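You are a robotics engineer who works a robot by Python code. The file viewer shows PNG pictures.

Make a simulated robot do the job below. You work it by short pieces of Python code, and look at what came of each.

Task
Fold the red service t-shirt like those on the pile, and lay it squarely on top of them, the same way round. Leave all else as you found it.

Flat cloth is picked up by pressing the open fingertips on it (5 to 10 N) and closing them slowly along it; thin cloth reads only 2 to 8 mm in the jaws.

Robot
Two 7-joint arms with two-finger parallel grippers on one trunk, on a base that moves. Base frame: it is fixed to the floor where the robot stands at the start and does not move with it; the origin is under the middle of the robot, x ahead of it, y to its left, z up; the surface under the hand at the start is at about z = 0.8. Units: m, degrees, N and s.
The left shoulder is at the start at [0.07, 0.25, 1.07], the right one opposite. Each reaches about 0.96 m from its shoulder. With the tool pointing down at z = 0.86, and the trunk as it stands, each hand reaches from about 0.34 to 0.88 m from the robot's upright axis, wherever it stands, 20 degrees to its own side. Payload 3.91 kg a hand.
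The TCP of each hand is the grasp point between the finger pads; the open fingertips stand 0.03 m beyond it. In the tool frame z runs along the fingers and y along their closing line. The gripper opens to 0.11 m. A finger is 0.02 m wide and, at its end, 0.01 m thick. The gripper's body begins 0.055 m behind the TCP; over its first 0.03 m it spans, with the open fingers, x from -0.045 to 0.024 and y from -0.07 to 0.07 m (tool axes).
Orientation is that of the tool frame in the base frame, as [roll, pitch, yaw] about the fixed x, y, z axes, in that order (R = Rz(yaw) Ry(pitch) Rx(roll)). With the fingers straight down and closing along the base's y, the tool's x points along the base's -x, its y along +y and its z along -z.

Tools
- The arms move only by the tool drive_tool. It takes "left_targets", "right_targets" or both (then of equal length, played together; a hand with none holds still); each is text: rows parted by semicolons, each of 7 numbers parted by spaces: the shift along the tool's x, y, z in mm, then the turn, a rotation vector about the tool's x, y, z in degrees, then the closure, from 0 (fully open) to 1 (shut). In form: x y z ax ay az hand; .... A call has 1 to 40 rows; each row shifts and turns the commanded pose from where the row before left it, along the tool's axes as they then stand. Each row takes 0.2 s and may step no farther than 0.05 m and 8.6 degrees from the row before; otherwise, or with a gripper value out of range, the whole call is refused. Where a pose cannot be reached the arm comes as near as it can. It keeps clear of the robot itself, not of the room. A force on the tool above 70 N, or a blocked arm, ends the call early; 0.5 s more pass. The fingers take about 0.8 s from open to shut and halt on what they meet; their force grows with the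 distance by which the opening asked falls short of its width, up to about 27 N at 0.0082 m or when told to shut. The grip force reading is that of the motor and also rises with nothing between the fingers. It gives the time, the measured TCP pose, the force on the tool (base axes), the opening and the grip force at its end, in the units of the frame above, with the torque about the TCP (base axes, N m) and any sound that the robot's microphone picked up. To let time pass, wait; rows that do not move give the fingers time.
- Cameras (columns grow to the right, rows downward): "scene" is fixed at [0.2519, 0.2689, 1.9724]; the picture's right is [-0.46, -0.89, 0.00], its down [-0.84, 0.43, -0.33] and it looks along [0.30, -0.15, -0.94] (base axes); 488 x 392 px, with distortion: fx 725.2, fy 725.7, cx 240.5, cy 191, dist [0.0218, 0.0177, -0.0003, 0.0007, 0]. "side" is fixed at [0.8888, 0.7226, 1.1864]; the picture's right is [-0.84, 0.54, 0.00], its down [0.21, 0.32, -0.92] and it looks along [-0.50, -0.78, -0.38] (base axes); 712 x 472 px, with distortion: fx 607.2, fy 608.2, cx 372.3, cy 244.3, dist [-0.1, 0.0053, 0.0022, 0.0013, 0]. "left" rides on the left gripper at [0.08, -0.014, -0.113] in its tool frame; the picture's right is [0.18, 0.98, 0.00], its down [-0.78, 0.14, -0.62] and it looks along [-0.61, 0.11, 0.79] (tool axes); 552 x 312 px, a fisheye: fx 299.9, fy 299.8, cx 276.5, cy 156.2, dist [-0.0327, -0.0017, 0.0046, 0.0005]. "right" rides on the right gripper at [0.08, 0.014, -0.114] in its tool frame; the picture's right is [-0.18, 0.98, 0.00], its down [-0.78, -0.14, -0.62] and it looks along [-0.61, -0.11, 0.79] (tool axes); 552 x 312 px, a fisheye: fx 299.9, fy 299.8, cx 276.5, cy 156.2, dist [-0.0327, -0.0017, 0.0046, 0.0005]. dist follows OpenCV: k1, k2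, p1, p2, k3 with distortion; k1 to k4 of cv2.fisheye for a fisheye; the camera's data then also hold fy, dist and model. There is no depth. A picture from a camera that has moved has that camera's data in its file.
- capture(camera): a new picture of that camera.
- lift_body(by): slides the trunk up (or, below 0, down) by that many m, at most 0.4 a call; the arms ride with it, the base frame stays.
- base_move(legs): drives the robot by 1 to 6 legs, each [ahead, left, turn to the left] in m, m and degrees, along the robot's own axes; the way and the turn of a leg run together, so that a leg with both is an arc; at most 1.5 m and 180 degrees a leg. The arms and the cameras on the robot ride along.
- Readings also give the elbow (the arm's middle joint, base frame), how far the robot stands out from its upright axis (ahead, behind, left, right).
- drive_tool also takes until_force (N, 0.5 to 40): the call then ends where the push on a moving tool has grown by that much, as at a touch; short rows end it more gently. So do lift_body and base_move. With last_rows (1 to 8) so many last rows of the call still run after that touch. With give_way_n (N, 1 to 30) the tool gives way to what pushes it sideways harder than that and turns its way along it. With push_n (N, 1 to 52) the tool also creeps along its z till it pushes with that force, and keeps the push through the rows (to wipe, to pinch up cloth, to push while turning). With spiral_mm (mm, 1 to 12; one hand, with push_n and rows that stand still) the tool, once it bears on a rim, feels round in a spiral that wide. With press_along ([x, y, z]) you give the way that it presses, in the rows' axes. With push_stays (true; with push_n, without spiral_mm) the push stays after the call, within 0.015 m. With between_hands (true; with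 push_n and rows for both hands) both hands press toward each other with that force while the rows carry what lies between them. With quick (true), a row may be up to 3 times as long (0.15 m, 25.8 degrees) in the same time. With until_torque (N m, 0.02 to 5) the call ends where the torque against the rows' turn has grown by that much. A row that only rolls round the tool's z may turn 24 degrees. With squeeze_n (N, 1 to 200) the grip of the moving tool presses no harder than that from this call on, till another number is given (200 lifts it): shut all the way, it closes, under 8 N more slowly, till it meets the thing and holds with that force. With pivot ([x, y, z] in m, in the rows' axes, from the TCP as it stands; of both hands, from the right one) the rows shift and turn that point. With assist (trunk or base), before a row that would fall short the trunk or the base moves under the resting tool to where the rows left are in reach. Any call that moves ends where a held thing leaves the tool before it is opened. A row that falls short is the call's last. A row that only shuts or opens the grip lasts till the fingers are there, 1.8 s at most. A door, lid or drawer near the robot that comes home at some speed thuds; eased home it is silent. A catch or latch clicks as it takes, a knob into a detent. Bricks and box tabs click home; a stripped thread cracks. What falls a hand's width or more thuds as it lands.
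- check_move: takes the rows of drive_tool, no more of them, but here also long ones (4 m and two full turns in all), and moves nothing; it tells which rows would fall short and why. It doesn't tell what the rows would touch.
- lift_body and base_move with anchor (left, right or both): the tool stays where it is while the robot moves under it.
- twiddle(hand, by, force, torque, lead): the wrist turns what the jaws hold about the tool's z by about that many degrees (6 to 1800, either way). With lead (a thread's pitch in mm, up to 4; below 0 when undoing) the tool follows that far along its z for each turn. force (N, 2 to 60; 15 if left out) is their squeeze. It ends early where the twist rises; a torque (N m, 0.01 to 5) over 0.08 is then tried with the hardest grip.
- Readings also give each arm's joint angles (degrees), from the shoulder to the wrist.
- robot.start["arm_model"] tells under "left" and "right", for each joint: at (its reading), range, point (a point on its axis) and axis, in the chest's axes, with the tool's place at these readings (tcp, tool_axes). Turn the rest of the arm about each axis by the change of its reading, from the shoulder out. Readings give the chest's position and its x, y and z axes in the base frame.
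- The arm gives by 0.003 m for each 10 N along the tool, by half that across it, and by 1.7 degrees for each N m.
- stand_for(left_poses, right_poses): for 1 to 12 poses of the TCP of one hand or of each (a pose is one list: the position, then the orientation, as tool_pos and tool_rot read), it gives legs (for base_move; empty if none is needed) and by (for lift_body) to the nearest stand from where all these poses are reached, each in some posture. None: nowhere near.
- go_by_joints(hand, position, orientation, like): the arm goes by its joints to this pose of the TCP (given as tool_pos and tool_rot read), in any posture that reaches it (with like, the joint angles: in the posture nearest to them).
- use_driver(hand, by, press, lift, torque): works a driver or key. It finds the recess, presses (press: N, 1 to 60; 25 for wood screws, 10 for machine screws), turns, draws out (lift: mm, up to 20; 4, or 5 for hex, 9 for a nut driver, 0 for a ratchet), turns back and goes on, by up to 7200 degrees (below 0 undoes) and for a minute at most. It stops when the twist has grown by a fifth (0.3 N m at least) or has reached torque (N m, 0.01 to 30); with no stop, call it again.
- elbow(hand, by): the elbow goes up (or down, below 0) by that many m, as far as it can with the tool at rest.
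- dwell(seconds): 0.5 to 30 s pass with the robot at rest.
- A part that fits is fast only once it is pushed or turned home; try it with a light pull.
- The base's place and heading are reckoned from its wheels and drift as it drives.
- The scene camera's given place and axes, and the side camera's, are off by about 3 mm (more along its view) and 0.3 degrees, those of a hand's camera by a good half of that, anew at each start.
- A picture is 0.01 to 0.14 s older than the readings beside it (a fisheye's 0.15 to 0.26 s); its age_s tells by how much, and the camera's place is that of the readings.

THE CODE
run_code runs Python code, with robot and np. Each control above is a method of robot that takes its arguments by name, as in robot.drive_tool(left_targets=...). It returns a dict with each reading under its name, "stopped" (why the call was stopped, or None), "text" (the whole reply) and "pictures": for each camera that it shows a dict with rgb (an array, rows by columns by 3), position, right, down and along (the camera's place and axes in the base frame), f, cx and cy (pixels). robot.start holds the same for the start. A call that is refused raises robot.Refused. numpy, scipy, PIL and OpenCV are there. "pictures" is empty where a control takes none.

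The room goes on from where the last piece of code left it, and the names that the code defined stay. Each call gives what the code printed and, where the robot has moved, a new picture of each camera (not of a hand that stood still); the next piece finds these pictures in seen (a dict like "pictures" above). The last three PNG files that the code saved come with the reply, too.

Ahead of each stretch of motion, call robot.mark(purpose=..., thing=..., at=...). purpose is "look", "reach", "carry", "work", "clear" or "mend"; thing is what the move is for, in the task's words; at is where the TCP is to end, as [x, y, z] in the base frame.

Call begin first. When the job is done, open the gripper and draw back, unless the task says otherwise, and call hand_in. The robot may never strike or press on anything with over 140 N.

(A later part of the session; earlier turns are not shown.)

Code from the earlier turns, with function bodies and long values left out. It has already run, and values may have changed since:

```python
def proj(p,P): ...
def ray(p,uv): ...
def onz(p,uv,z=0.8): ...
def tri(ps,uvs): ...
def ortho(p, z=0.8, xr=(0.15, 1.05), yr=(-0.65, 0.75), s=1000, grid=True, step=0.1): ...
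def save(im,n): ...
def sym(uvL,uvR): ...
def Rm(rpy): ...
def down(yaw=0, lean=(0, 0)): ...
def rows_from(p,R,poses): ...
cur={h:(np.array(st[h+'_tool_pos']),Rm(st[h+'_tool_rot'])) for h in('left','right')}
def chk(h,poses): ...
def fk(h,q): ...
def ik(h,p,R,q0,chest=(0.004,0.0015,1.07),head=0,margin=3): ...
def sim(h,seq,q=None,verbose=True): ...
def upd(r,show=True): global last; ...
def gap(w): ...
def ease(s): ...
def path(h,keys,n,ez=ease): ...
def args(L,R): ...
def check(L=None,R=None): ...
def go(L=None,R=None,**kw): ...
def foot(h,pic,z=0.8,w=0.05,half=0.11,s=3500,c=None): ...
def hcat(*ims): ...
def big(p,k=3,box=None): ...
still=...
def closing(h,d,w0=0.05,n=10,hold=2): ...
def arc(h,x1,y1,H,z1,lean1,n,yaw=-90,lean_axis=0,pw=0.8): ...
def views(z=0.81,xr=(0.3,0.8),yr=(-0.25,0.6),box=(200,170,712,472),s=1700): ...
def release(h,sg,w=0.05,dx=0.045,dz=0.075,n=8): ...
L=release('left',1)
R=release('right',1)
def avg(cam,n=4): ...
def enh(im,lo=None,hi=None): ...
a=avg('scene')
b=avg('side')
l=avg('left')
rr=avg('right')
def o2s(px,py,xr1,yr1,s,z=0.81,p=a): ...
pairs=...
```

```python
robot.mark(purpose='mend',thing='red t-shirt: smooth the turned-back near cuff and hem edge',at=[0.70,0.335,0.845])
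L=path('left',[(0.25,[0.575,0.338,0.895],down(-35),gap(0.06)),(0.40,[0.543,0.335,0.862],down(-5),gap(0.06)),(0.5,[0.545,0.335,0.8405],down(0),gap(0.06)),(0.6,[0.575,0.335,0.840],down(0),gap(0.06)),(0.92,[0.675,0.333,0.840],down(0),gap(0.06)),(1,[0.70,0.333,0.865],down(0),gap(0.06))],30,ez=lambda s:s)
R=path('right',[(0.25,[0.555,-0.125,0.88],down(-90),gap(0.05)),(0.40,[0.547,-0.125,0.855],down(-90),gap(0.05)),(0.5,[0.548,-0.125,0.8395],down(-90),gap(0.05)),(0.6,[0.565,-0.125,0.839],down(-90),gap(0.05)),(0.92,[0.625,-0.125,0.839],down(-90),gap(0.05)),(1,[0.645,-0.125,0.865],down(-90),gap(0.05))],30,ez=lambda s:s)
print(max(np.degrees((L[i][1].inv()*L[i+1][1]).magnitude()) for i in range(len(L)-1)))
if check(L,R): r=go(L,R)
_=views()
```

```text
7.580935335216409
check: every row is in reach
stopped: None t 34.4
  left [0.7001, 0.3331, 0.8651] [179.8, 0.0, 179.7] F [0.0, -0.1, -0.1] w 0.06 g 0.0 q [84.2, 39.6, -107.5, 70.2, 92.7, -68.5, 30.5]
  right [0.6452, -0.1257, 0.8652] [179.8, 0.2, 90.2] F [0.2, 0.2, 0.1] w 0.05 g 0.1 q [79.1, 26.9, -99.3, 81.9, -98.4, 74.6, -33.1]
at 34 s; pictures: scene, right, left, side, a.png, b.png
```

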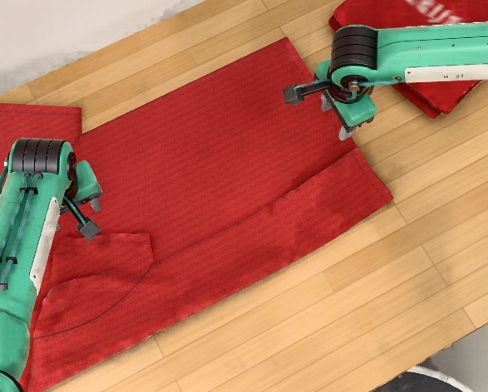

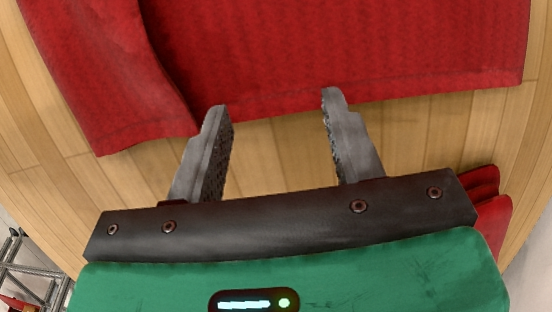

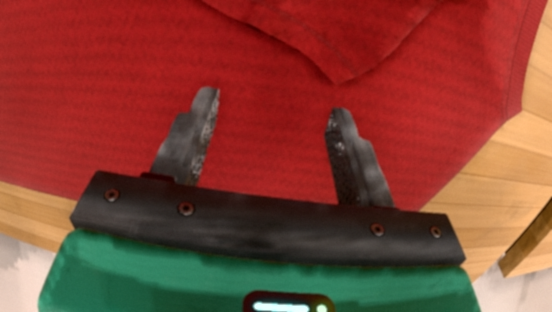

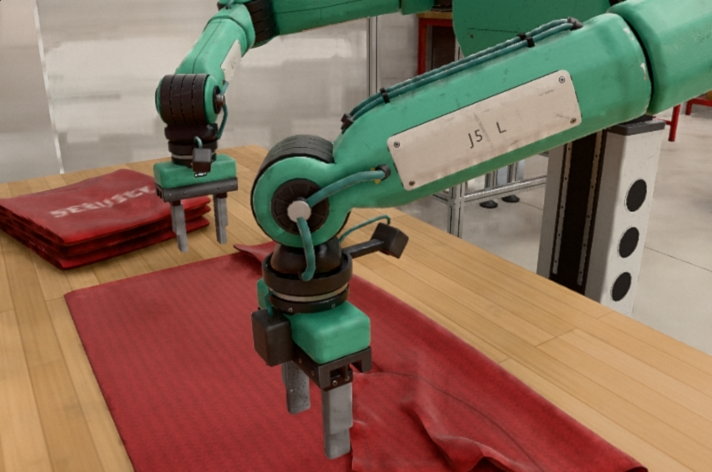

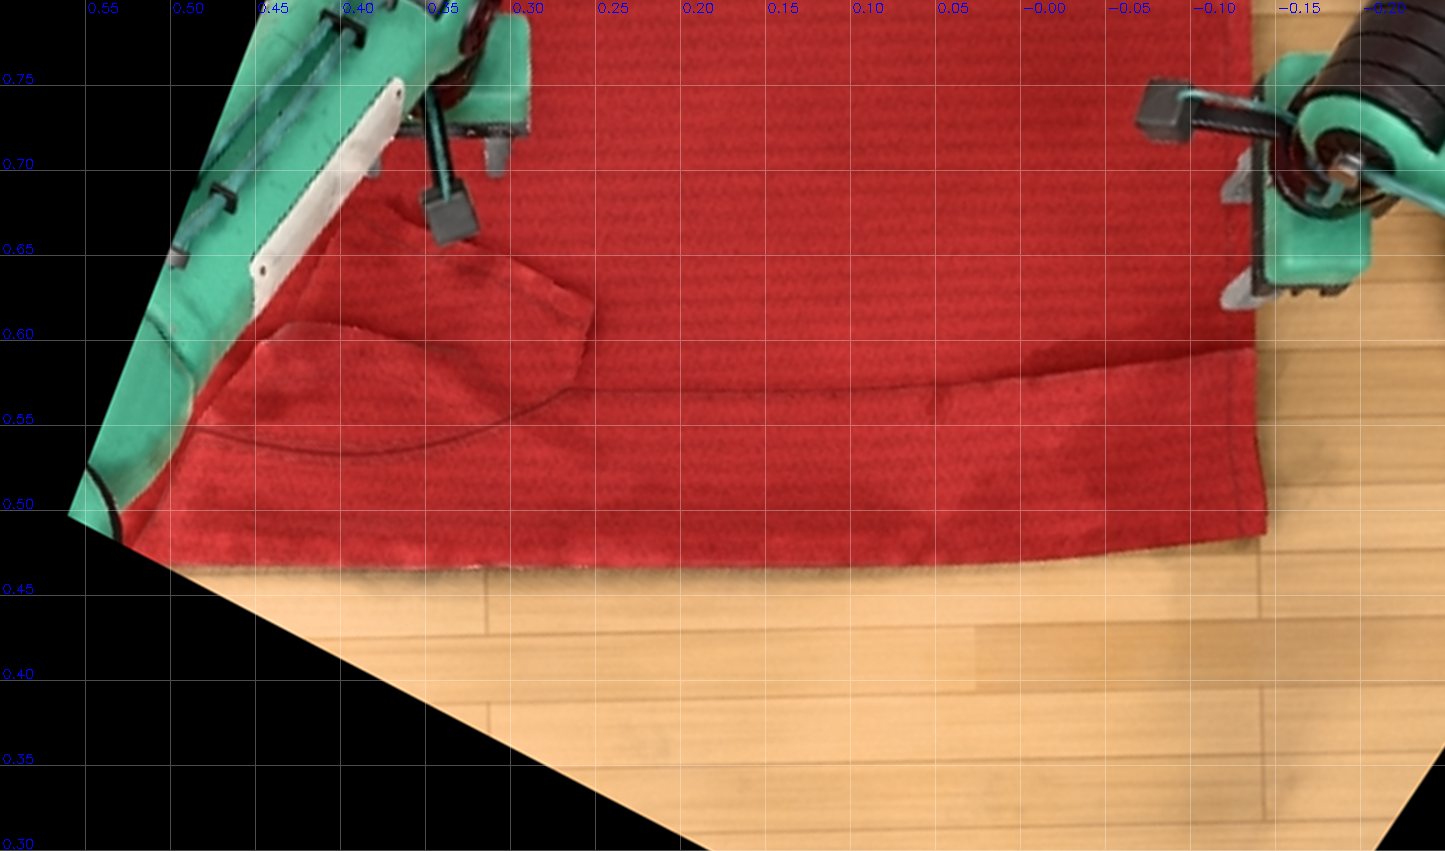

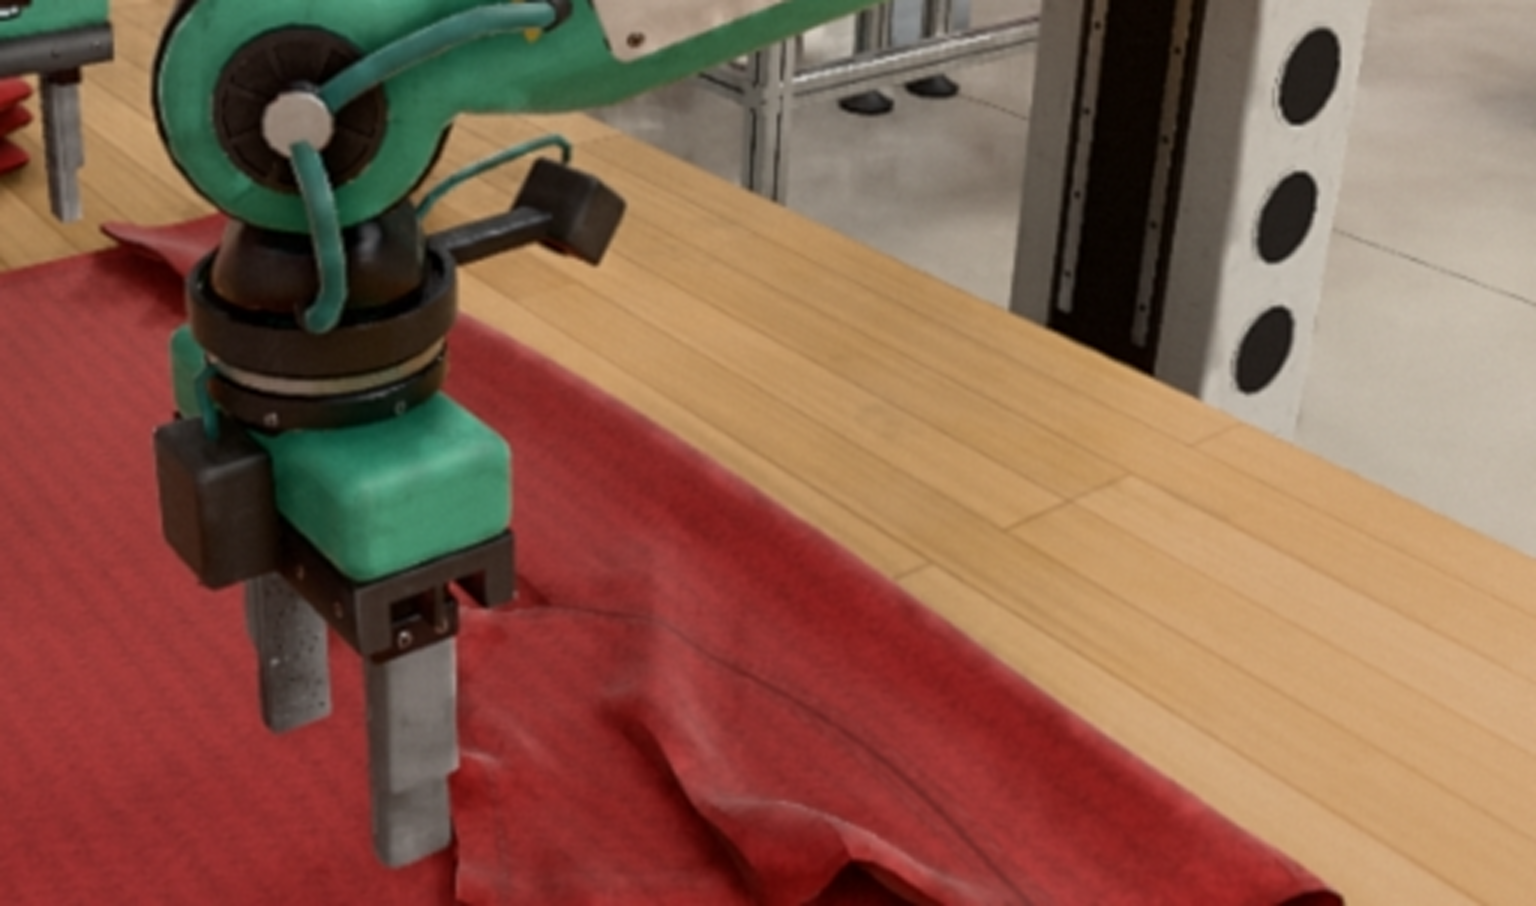

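```python
robot.mark(purpose='reach',thing='red t-shirt: far sleeve and far hem corner',at=[0.92,0.355,0.833])
r=upd(robot.base_move(legs=[[0.15,0,0]])); print(r['text'])
```

```text
stopped: None t 36.1
  left [0.8522, 0.3369, 0.8677] [179.9, 0.4, -179.9] F [-0.2, -0.1, 0.1] w 0.06 g 0.0 q [84.4, 40.0, -107.5, 70.7, 92.5, -68.3, 30.8]
  right [0.8001, -0.1222, 0.8672] [179.6, 0.2, 90.5] F [0.2, -0.2, 0.2] w 0.05 g 0.1 q [79.2, 27.0, -99.3, 82.2, -98.5, 74.6, -33.0]
clock: 36.1
left_tool_pos: [0.8522, 0.3369, 0.8677]
left_tool_rot: [179.9, 0.4, -179.9]
left_contact_force: [-0.2, -0.1, 0.1]
left_moment: [0.02, -0.03, 0.03]
left_gripper_width: 0.06
left_grip_force: 0.0
left_joint angles: [84.4, 40.0, -107.5, 70.7, 92.5, -68.3, 30.8]
left_elbow: [0.541, 0.4942, 1.1938]
right_tool_pos: [0.8001, -0.1222, 0.8672]
right_tool_rot: [179.6, 0.2, 90.5]
right_contact_force: [0.2, -0.2, 0.2]
right_moment: [0.03, 0.02, -0.01]
right_gripper_width: 0.05
right_grip_force: 0.1
right_joint angles: [79.2, 27.0, -99.3, 82.2, -98.5, 74.6, -33.0]
right_elbow: [0.5869, -0.412, 1.159]
trunk travel left (down, up): [-0.666, 0.274]
robot x, y, heading: [0.1579, 0.0016, 0.5]
stands out: [0.75, 0.29, 0.58, 0.49]
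chest position: [0.1599, 0.0004, 1.2306]
chest axes: [[1.0, 0.0057, -0.0027], [-0.0057, 1.0, -0.0007], [0.0027, 0.0007, 1.0]]
at 36 s; pictures: scene, right, left, side
```

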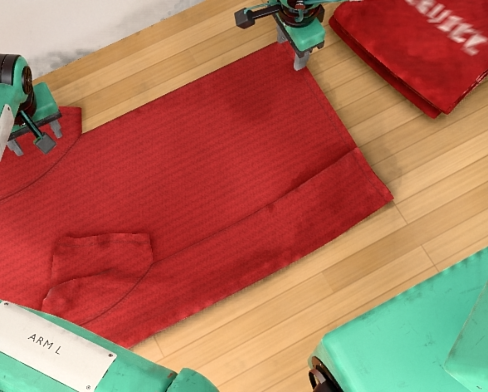

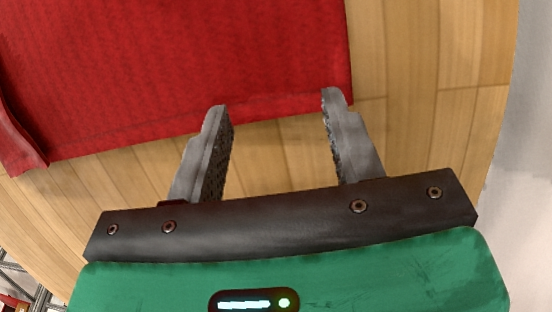

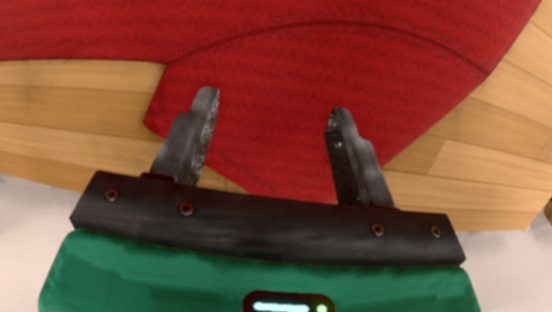

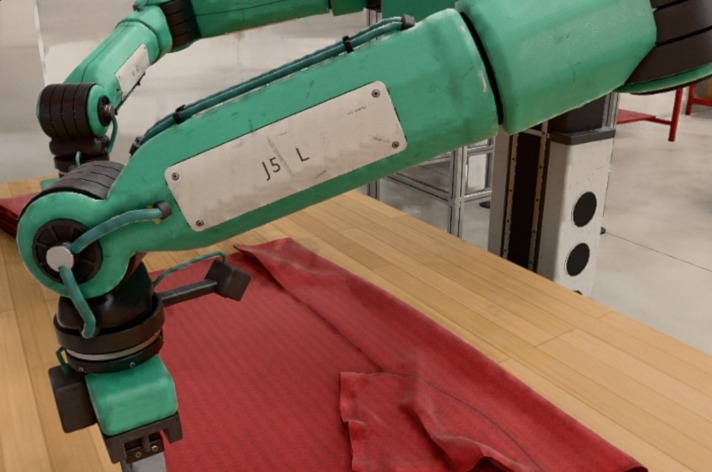

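```python
save(hcat(foot('left',seen['left'],w=0.06,half=0.16,s=2400),foot('right',seen['right'])),'a.png')
save(ortho(seen['scene'],0.803,(0.4,1.02),(-0.25,0.55),1700,step=0.05),'b.png')
```

```text
at 36 s; pictures: a.png, b.png
```

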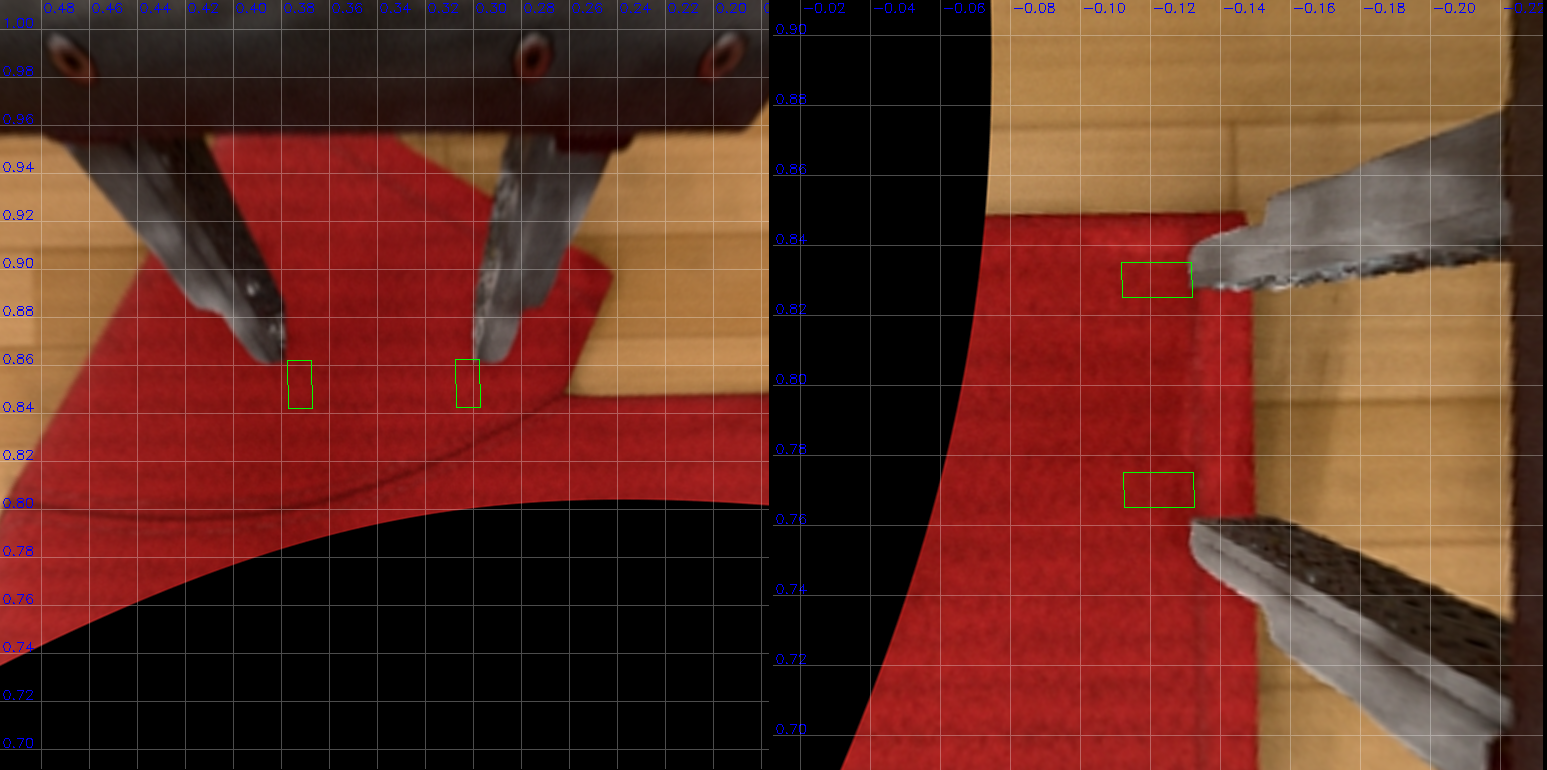

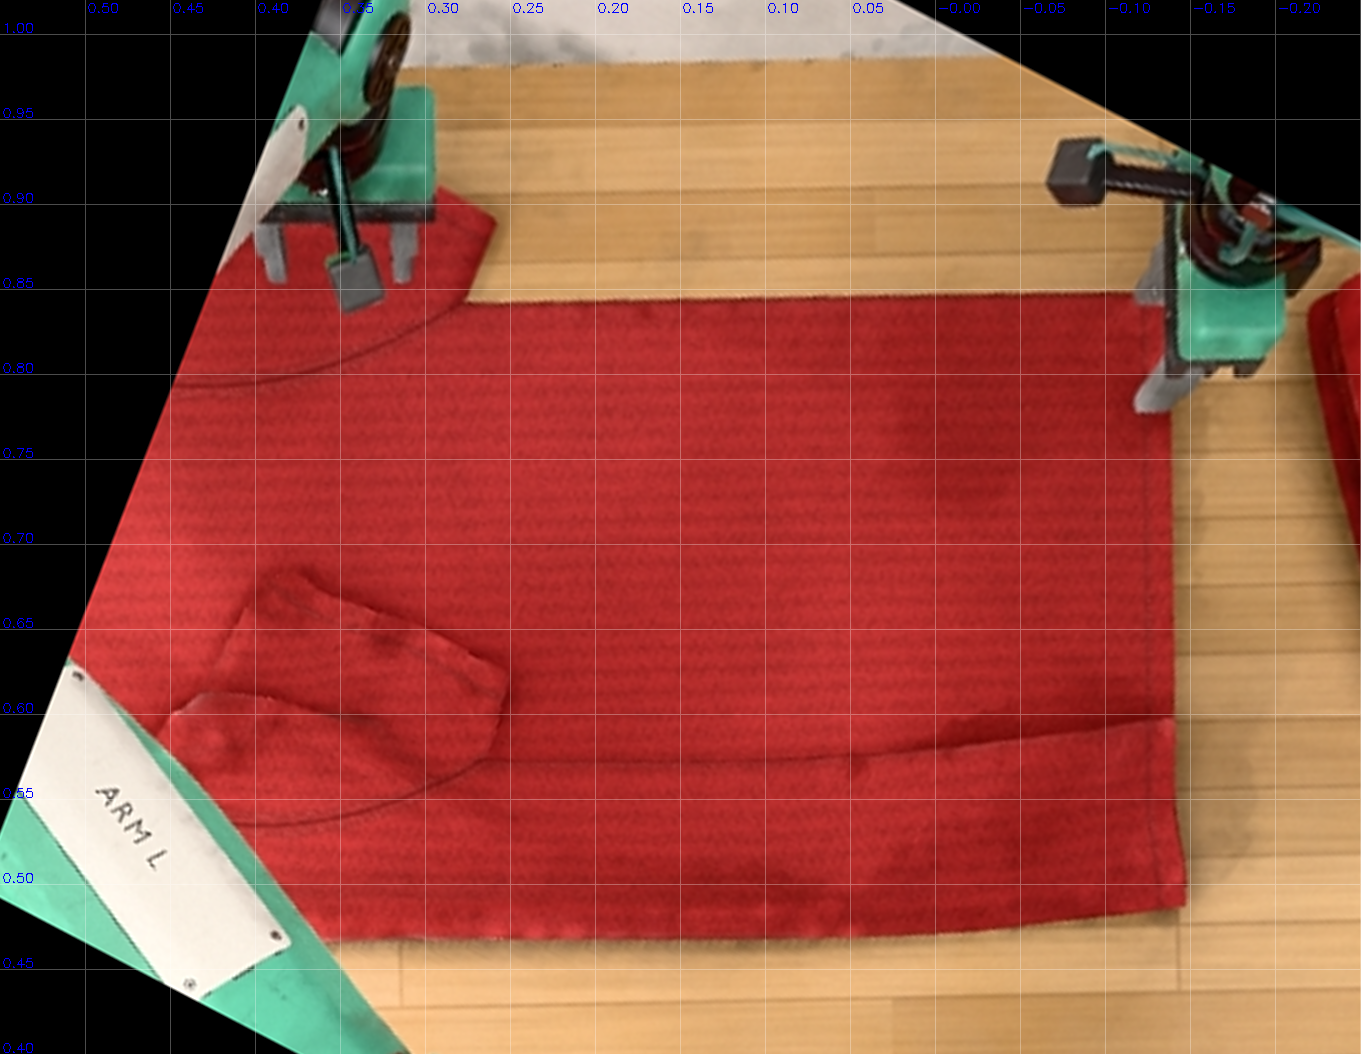

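```python
L=path('left',[(0.75,[0.930,0.364,0.855],down(-90),gap(0.04)),(1,[0.933,0.366,0.838],down(-90),gap(0.04))],16,ez=lambda s:s)
R=path('right',[(0.75,[0.816,-0.122,0.85],down(-90),gap(0.04)),(1,[0.817,-0.122,0.836],down(-90),gap(0.04))],16,ez=lambda s:s)
if check(L,R):
    r=go(L,R)
    r=go(still('left',6),still('right',6),push_n=7)
    save(hcat(foot('left',robot.capture(camera='left')['pictures']['left'],w=0.04),foot('right',robot.capture(camera='right')['pictures']['right'],w=0.04)),'a.png')
```

```text
check: every row is in reach
stopped: None t 39.8
  left [0.9358, 0.366, 0.8363] [-179.8, 0.1, 90.1] F [0.0, 0.0, 0.0] w 0.0402 g 0.0 q [77.6, 26.1, -101.2, 36.9, 96.8, -71.0, -79.4]
  right [0.819, -0.1224, 0.8339] [179.9, -0.2, 90.0] F [0.3, 0.0, 0.2] w 0.04 g 0.2 q [76.5, 24.6, -99.5, 75.8, -98.8, 72.2, -36.0]
stopped: None t 41.2
  left [0.9355, 0.3658, 0.8316] [179.9, 0.1, 90.2] F [1.0, 1.2, 7.3] w 0.0402 g 0.2 q [76.9, 25.6, -100.8, 35.8, 96.6, -70.5, -79.9]
  right [0.8193, -0.1227, 0.8303] [179.9, -0.2, 90.0] F [0.4, -1.0, 7.8] w 0.0398 g 0.0 q [76.2, 24.2, -99.5, 74.9, -98.8, 71.9, -36.5]
at 41 s; pictures: scene, right, left, side, a.png
```

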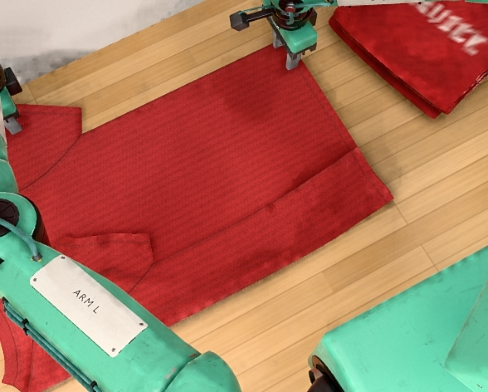

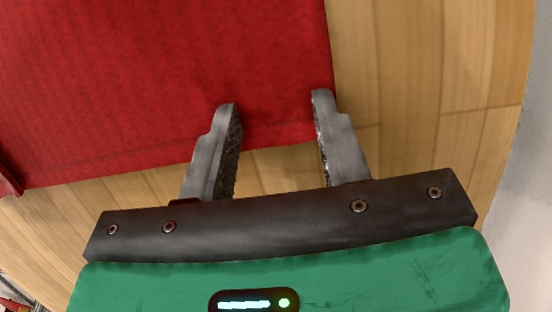

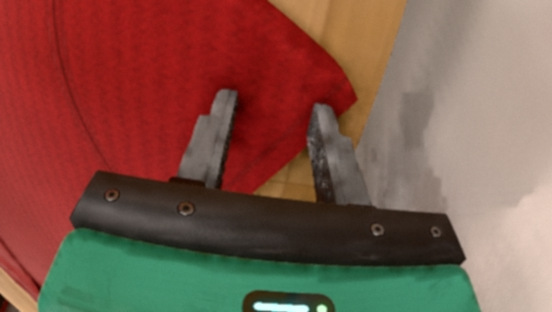

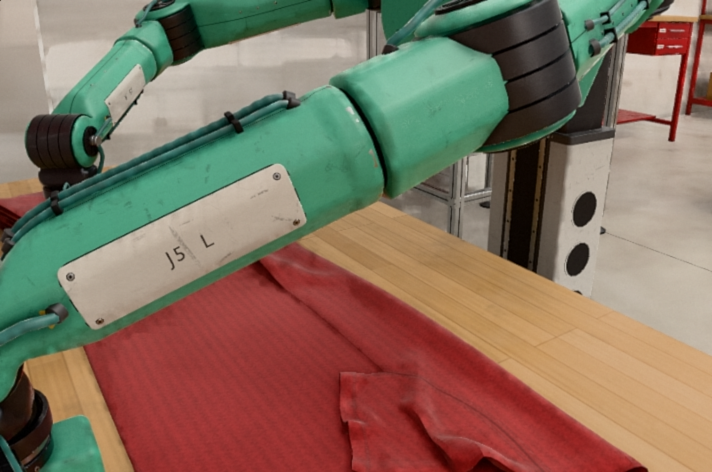

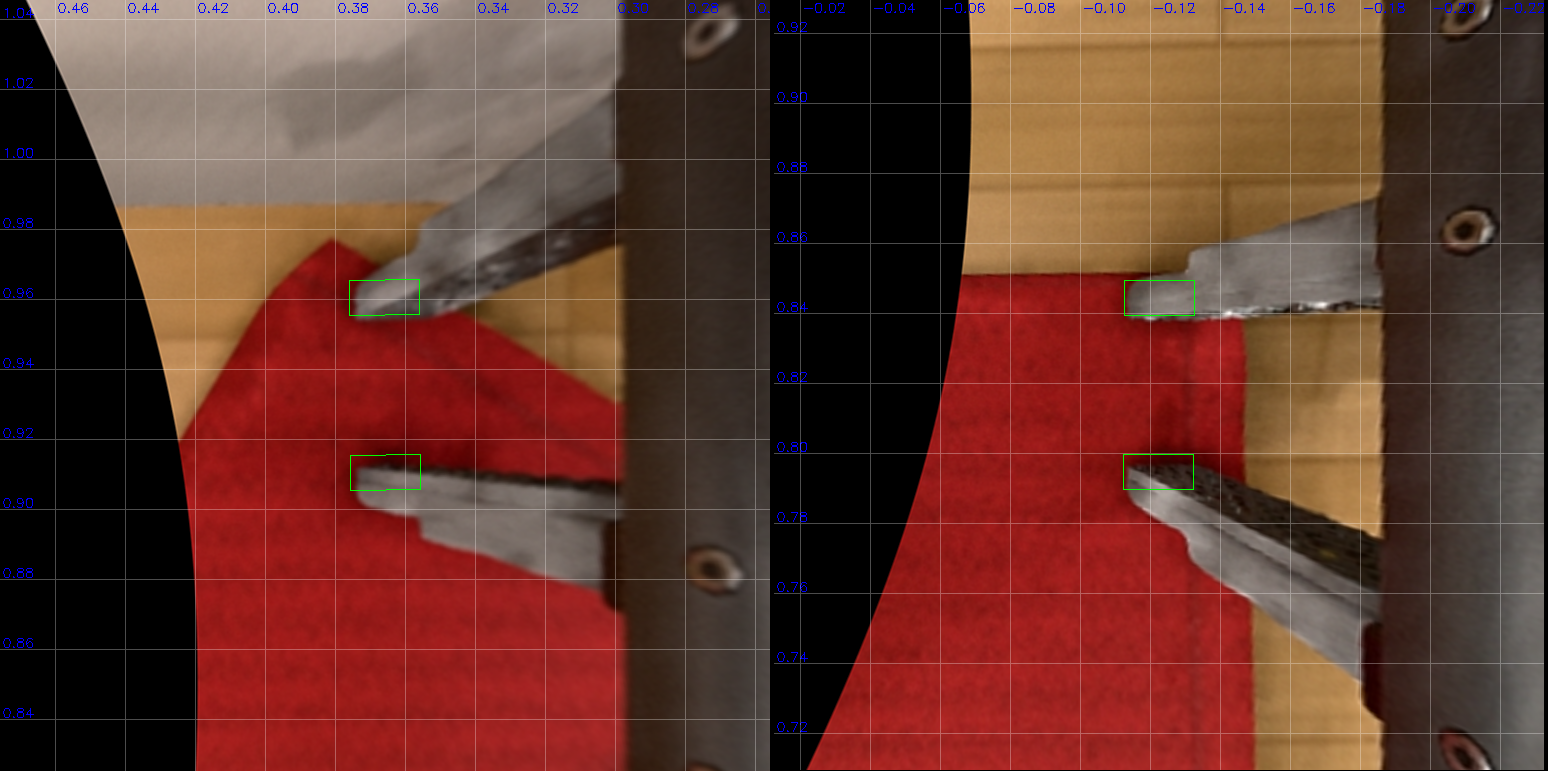

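```python
def closing(h,d,w0=0.04):
    p,R=cur[h]; d=np.array(d,float); out=[]
    for w in list(np.arange(w0-0.005,0.0139,-0.005))+[0,0,0]:
        out.append((p+d*min((w0-w)/2,(w0-0.005)/2),R,gap(w)))
    return out
r=go(closing('left',[-1,0,0]),closing('right',[-1,0,0]),push_n=7)
save(hcat(big(robot.capture(camera='left')['pictures']['left'],3,(130,0,420,230)),big(robot.capture(camera='right')['pictures']['right'],3,(130,0,420,230))),'a.png')
LA=arc('left',0.590,0.360,0.135,0.826,35,20); RA=arc('right',0.697,-0.124,0.04,0.813,35,20)
check(LA,RA)
```

```text
stopped: None t 43.1
  left [0.9183, 0.3654, 0.8319] [179.6, 0.0, 90.1] F [0.5, -0.4, 7.6] w 0.0034 g 27.1 q [77.5, 29.9, -101.4, 44.8, 94.7, -69.3, -75.0]
  right [0.8029, -0.1224, 0.8307] [179.8, 0.1, 90.0] F [2.3, 0.8, 6.9] w 0.007 g 4.2 q [76.2, 25.6, -100.0, 78.8, -100.0, 72.0, -33.7]
check: every row is in reach
at 43 s; pictures: scene, right, left, side, a.png
```

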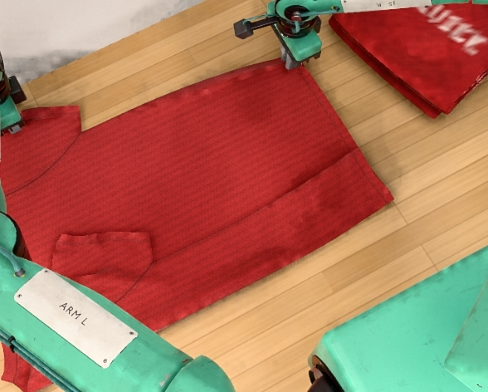

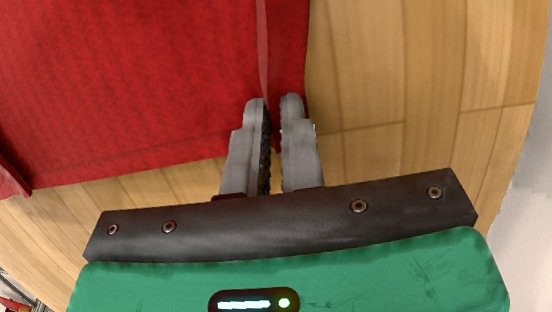

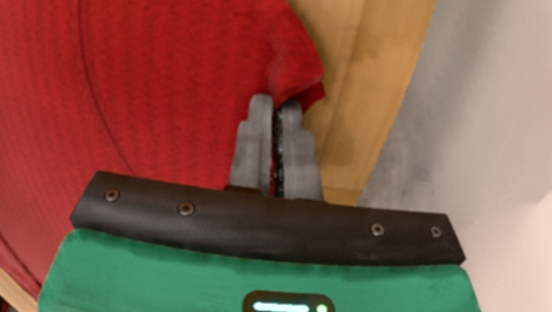

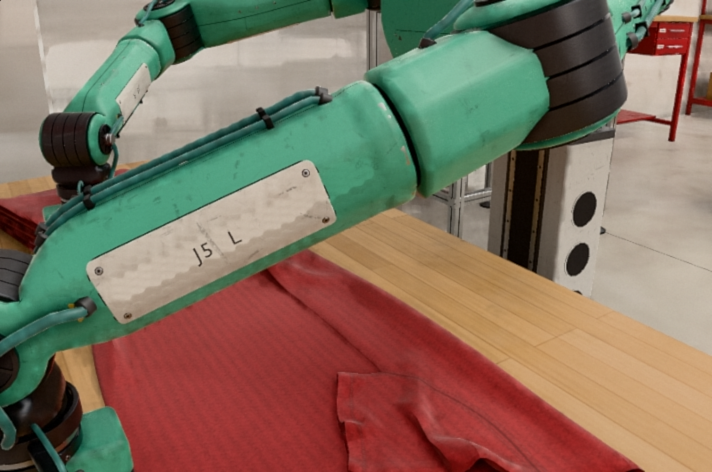

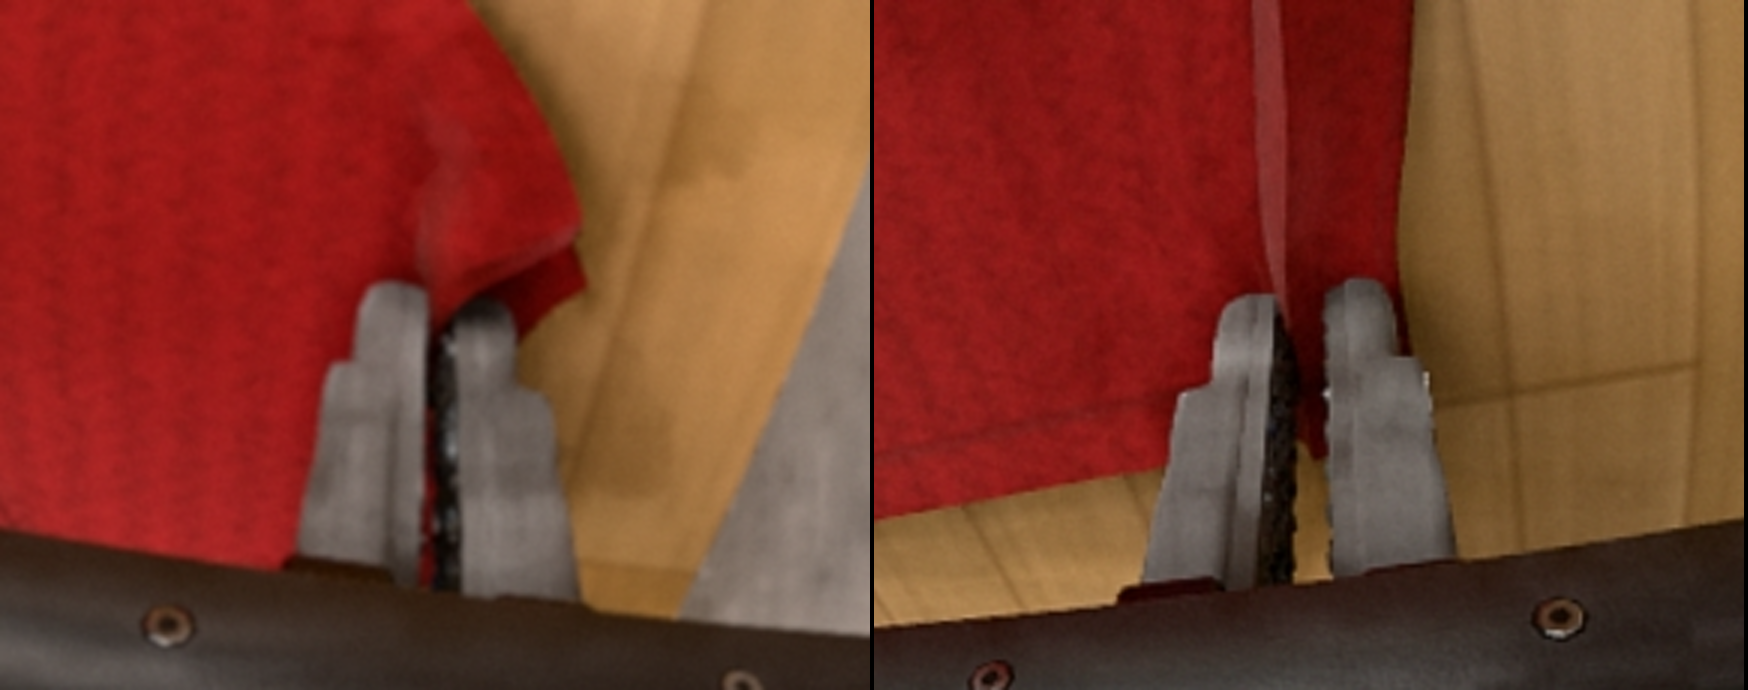

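```python
robot.mark(purpose='work',thing='red t-shirt: fold the far side in',at=[0.573,0.36,0.85])
r=go(LA,RA)
_=views(xr=(0.4,0.95),box=(0,170,512,472))
```

```text
stopped: None t 48.1
  left [0.5727, 0.3615, 0.8498] [145.6, -0.2, 89.8] F [-0.1, -0.4, 0.1] w 0.0032 g 27.7 q [70.4, 79.5, -115.5, 133.2, 13.5, -52.4, -4.3]
  right [0.6781, -0.124, 0.8354] [145.3, 0.0, 90.2] F [0.3, -0.1, 0.9] w 0.0044 g 27.0 q [71.7, 36.7, -109.6, 117.8, -155.1, 73.9, 9.9]
at 48 s; pictures: scene, right, left, side, a.png, b.png
```

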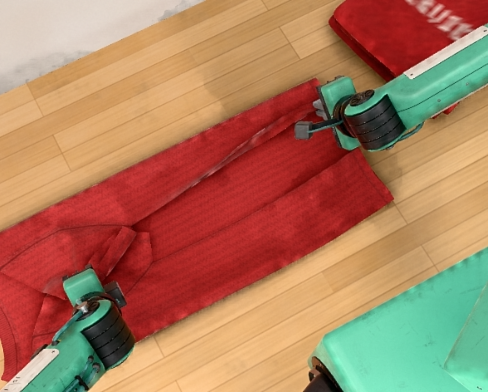

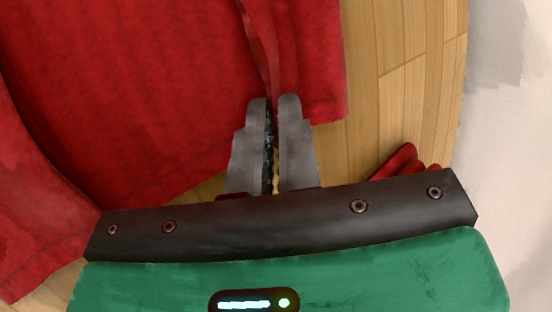

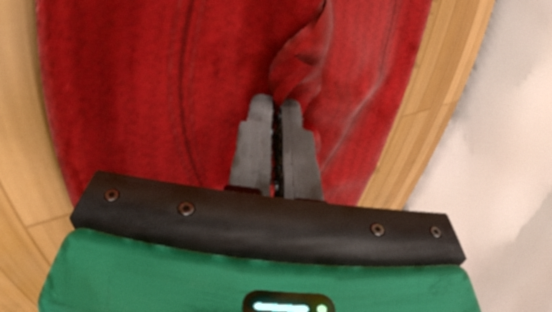

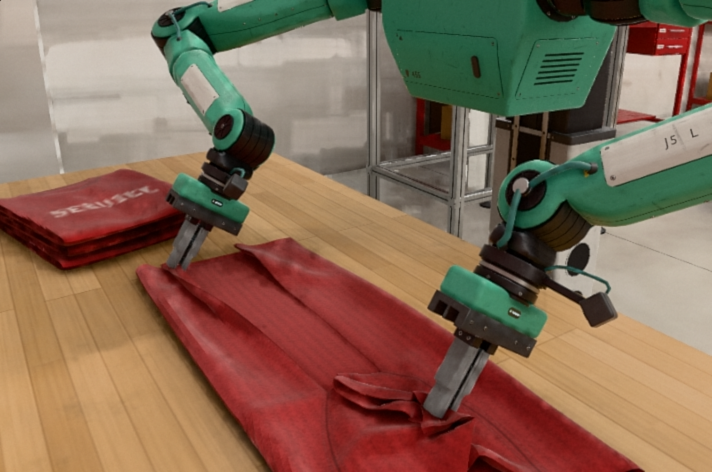

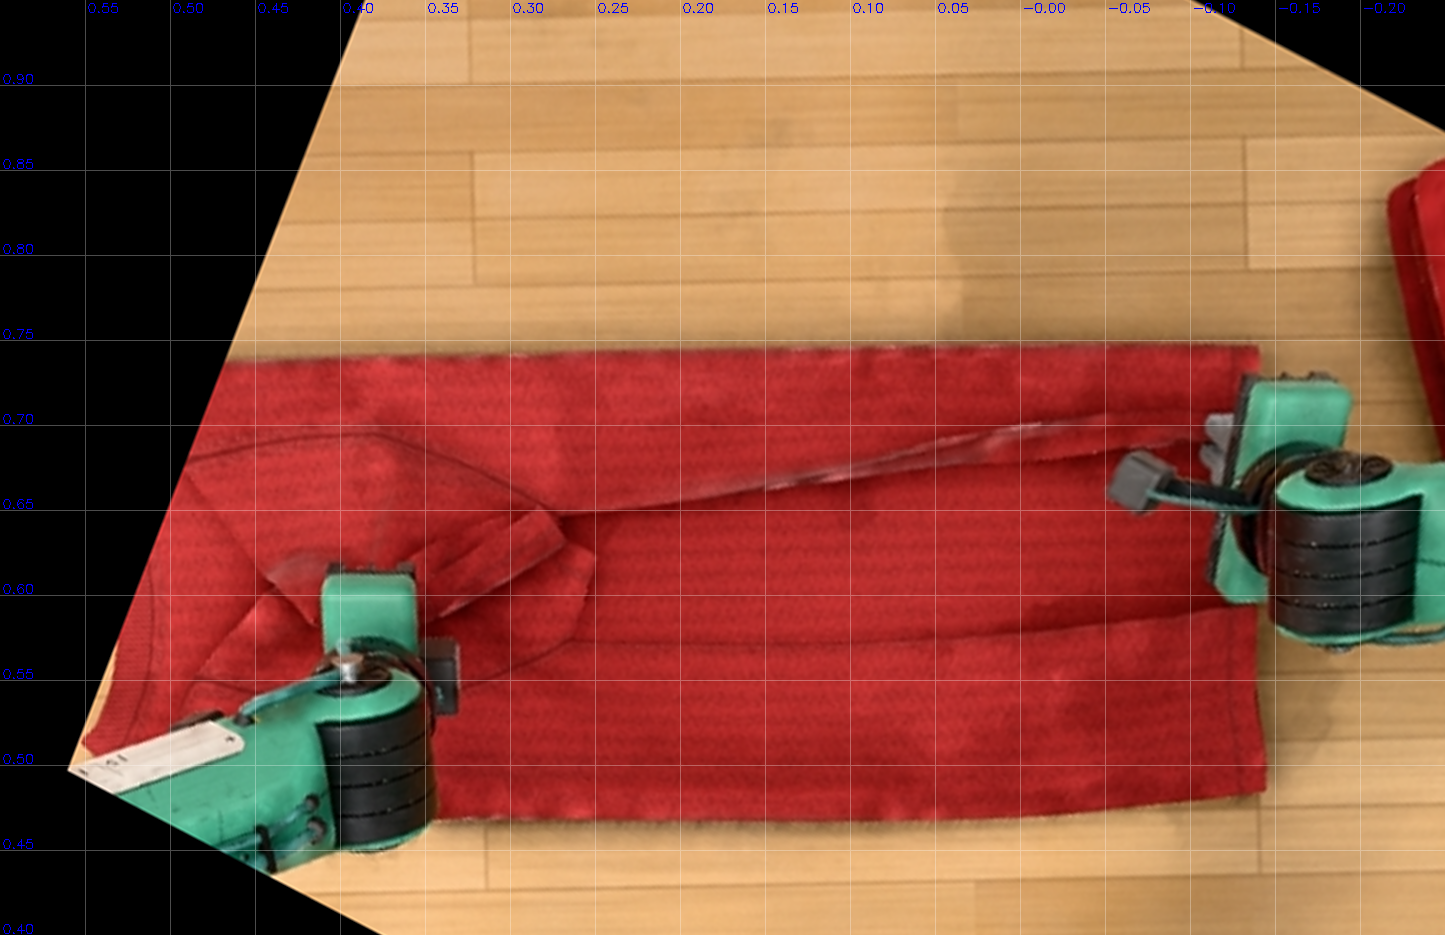

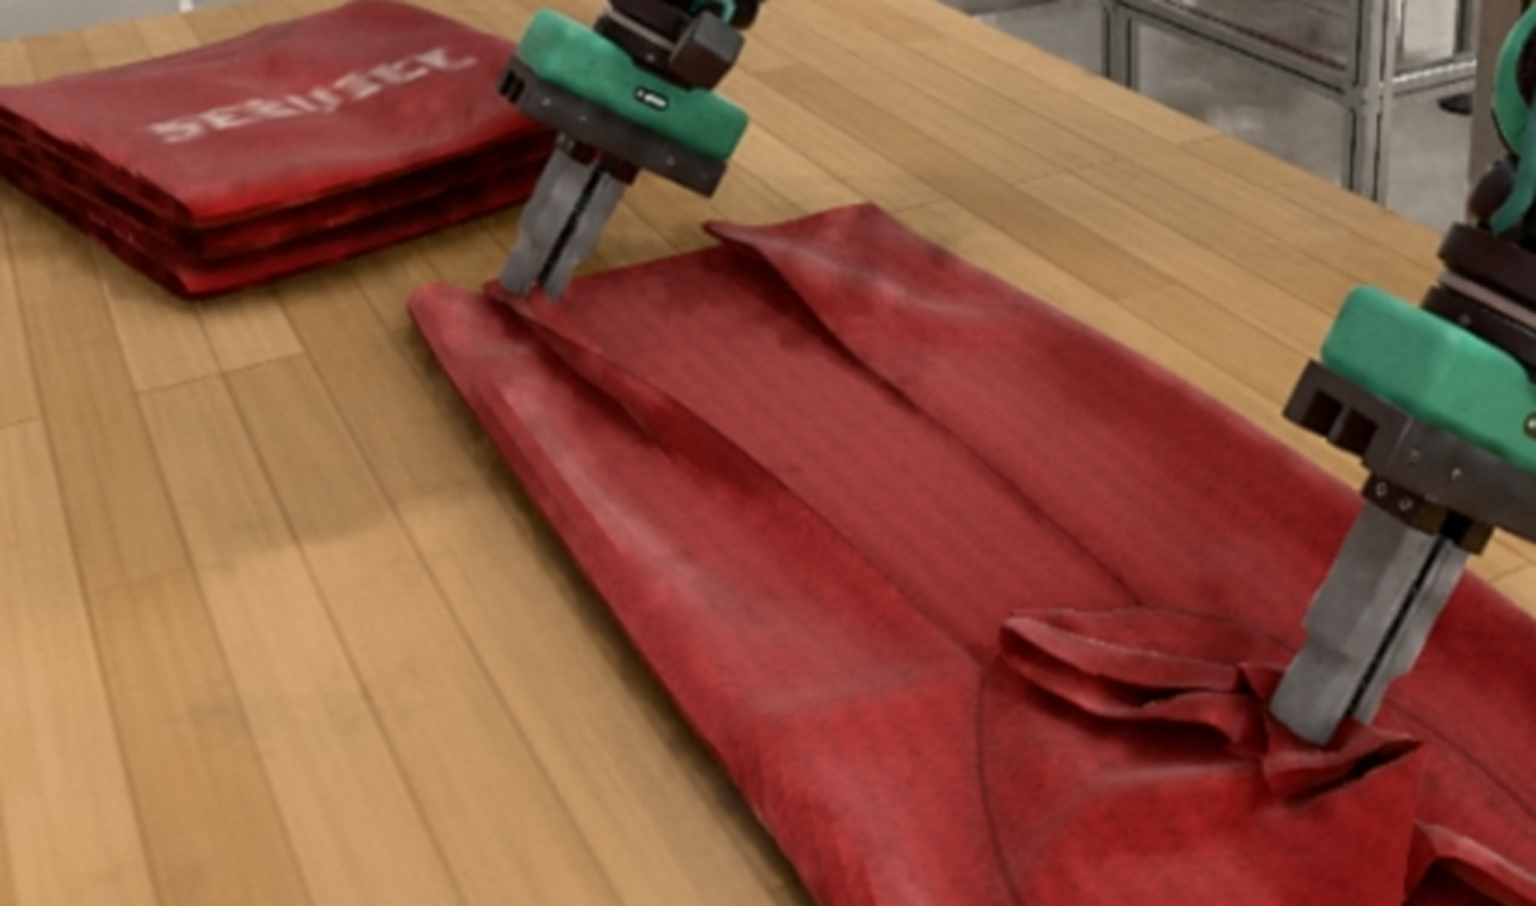

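```python
robot.mark(purpose='clear',thing='red t-shirt: far side',at=[0.57,0.36,0.89])
def release(h,w=0.03,back=0.03):
    p,R=cur[h]; y=R.apply([0,1,0]); y=y*np.sign(y[2]); z=R.apply([0,0,1])
    p1=p+y*(w/2-0.003)*0.8
    return [(p+(p1-p)*0.5,R,gap(w)),(p1,R,gap(w)),(p1,R,gap(w)),(p1-z*back*0.3,R,gap(w)),(p1-z*back*0.7+[0,0,0.004],R,gap(w)),(p1-z*back+[0,0,0.012],R,gap(w))]
L=release('left');R=release('right')
if check(L,R): r=go(L,R)
a,b=views(xr=(0.4,0.85),box=(100,200,612,472))
```

```text
check: every row is in reach
stopped: None t 49.8
  left [0.5631, 0.3621, 0.892] [145.6, -0.2, 89.8] F [0.1, -0.3, -0.3] w 0.0302 g 0.0 q [73.4, 84.3, -112.8, 138.5, 19.9, -54.7, -10.1]
  right [0.6691, -0.1237, 0.8774] [145.4, 0.1, 90.2] F [0.0, -0.2, 0.5] w 0.0304 g 0.1 q [74.7, 38.1, -107.4, 122.9, -151.1, 77.8, 8.9]
at 50 s; pictures: scene, right, left, side, a.png, b.png
```

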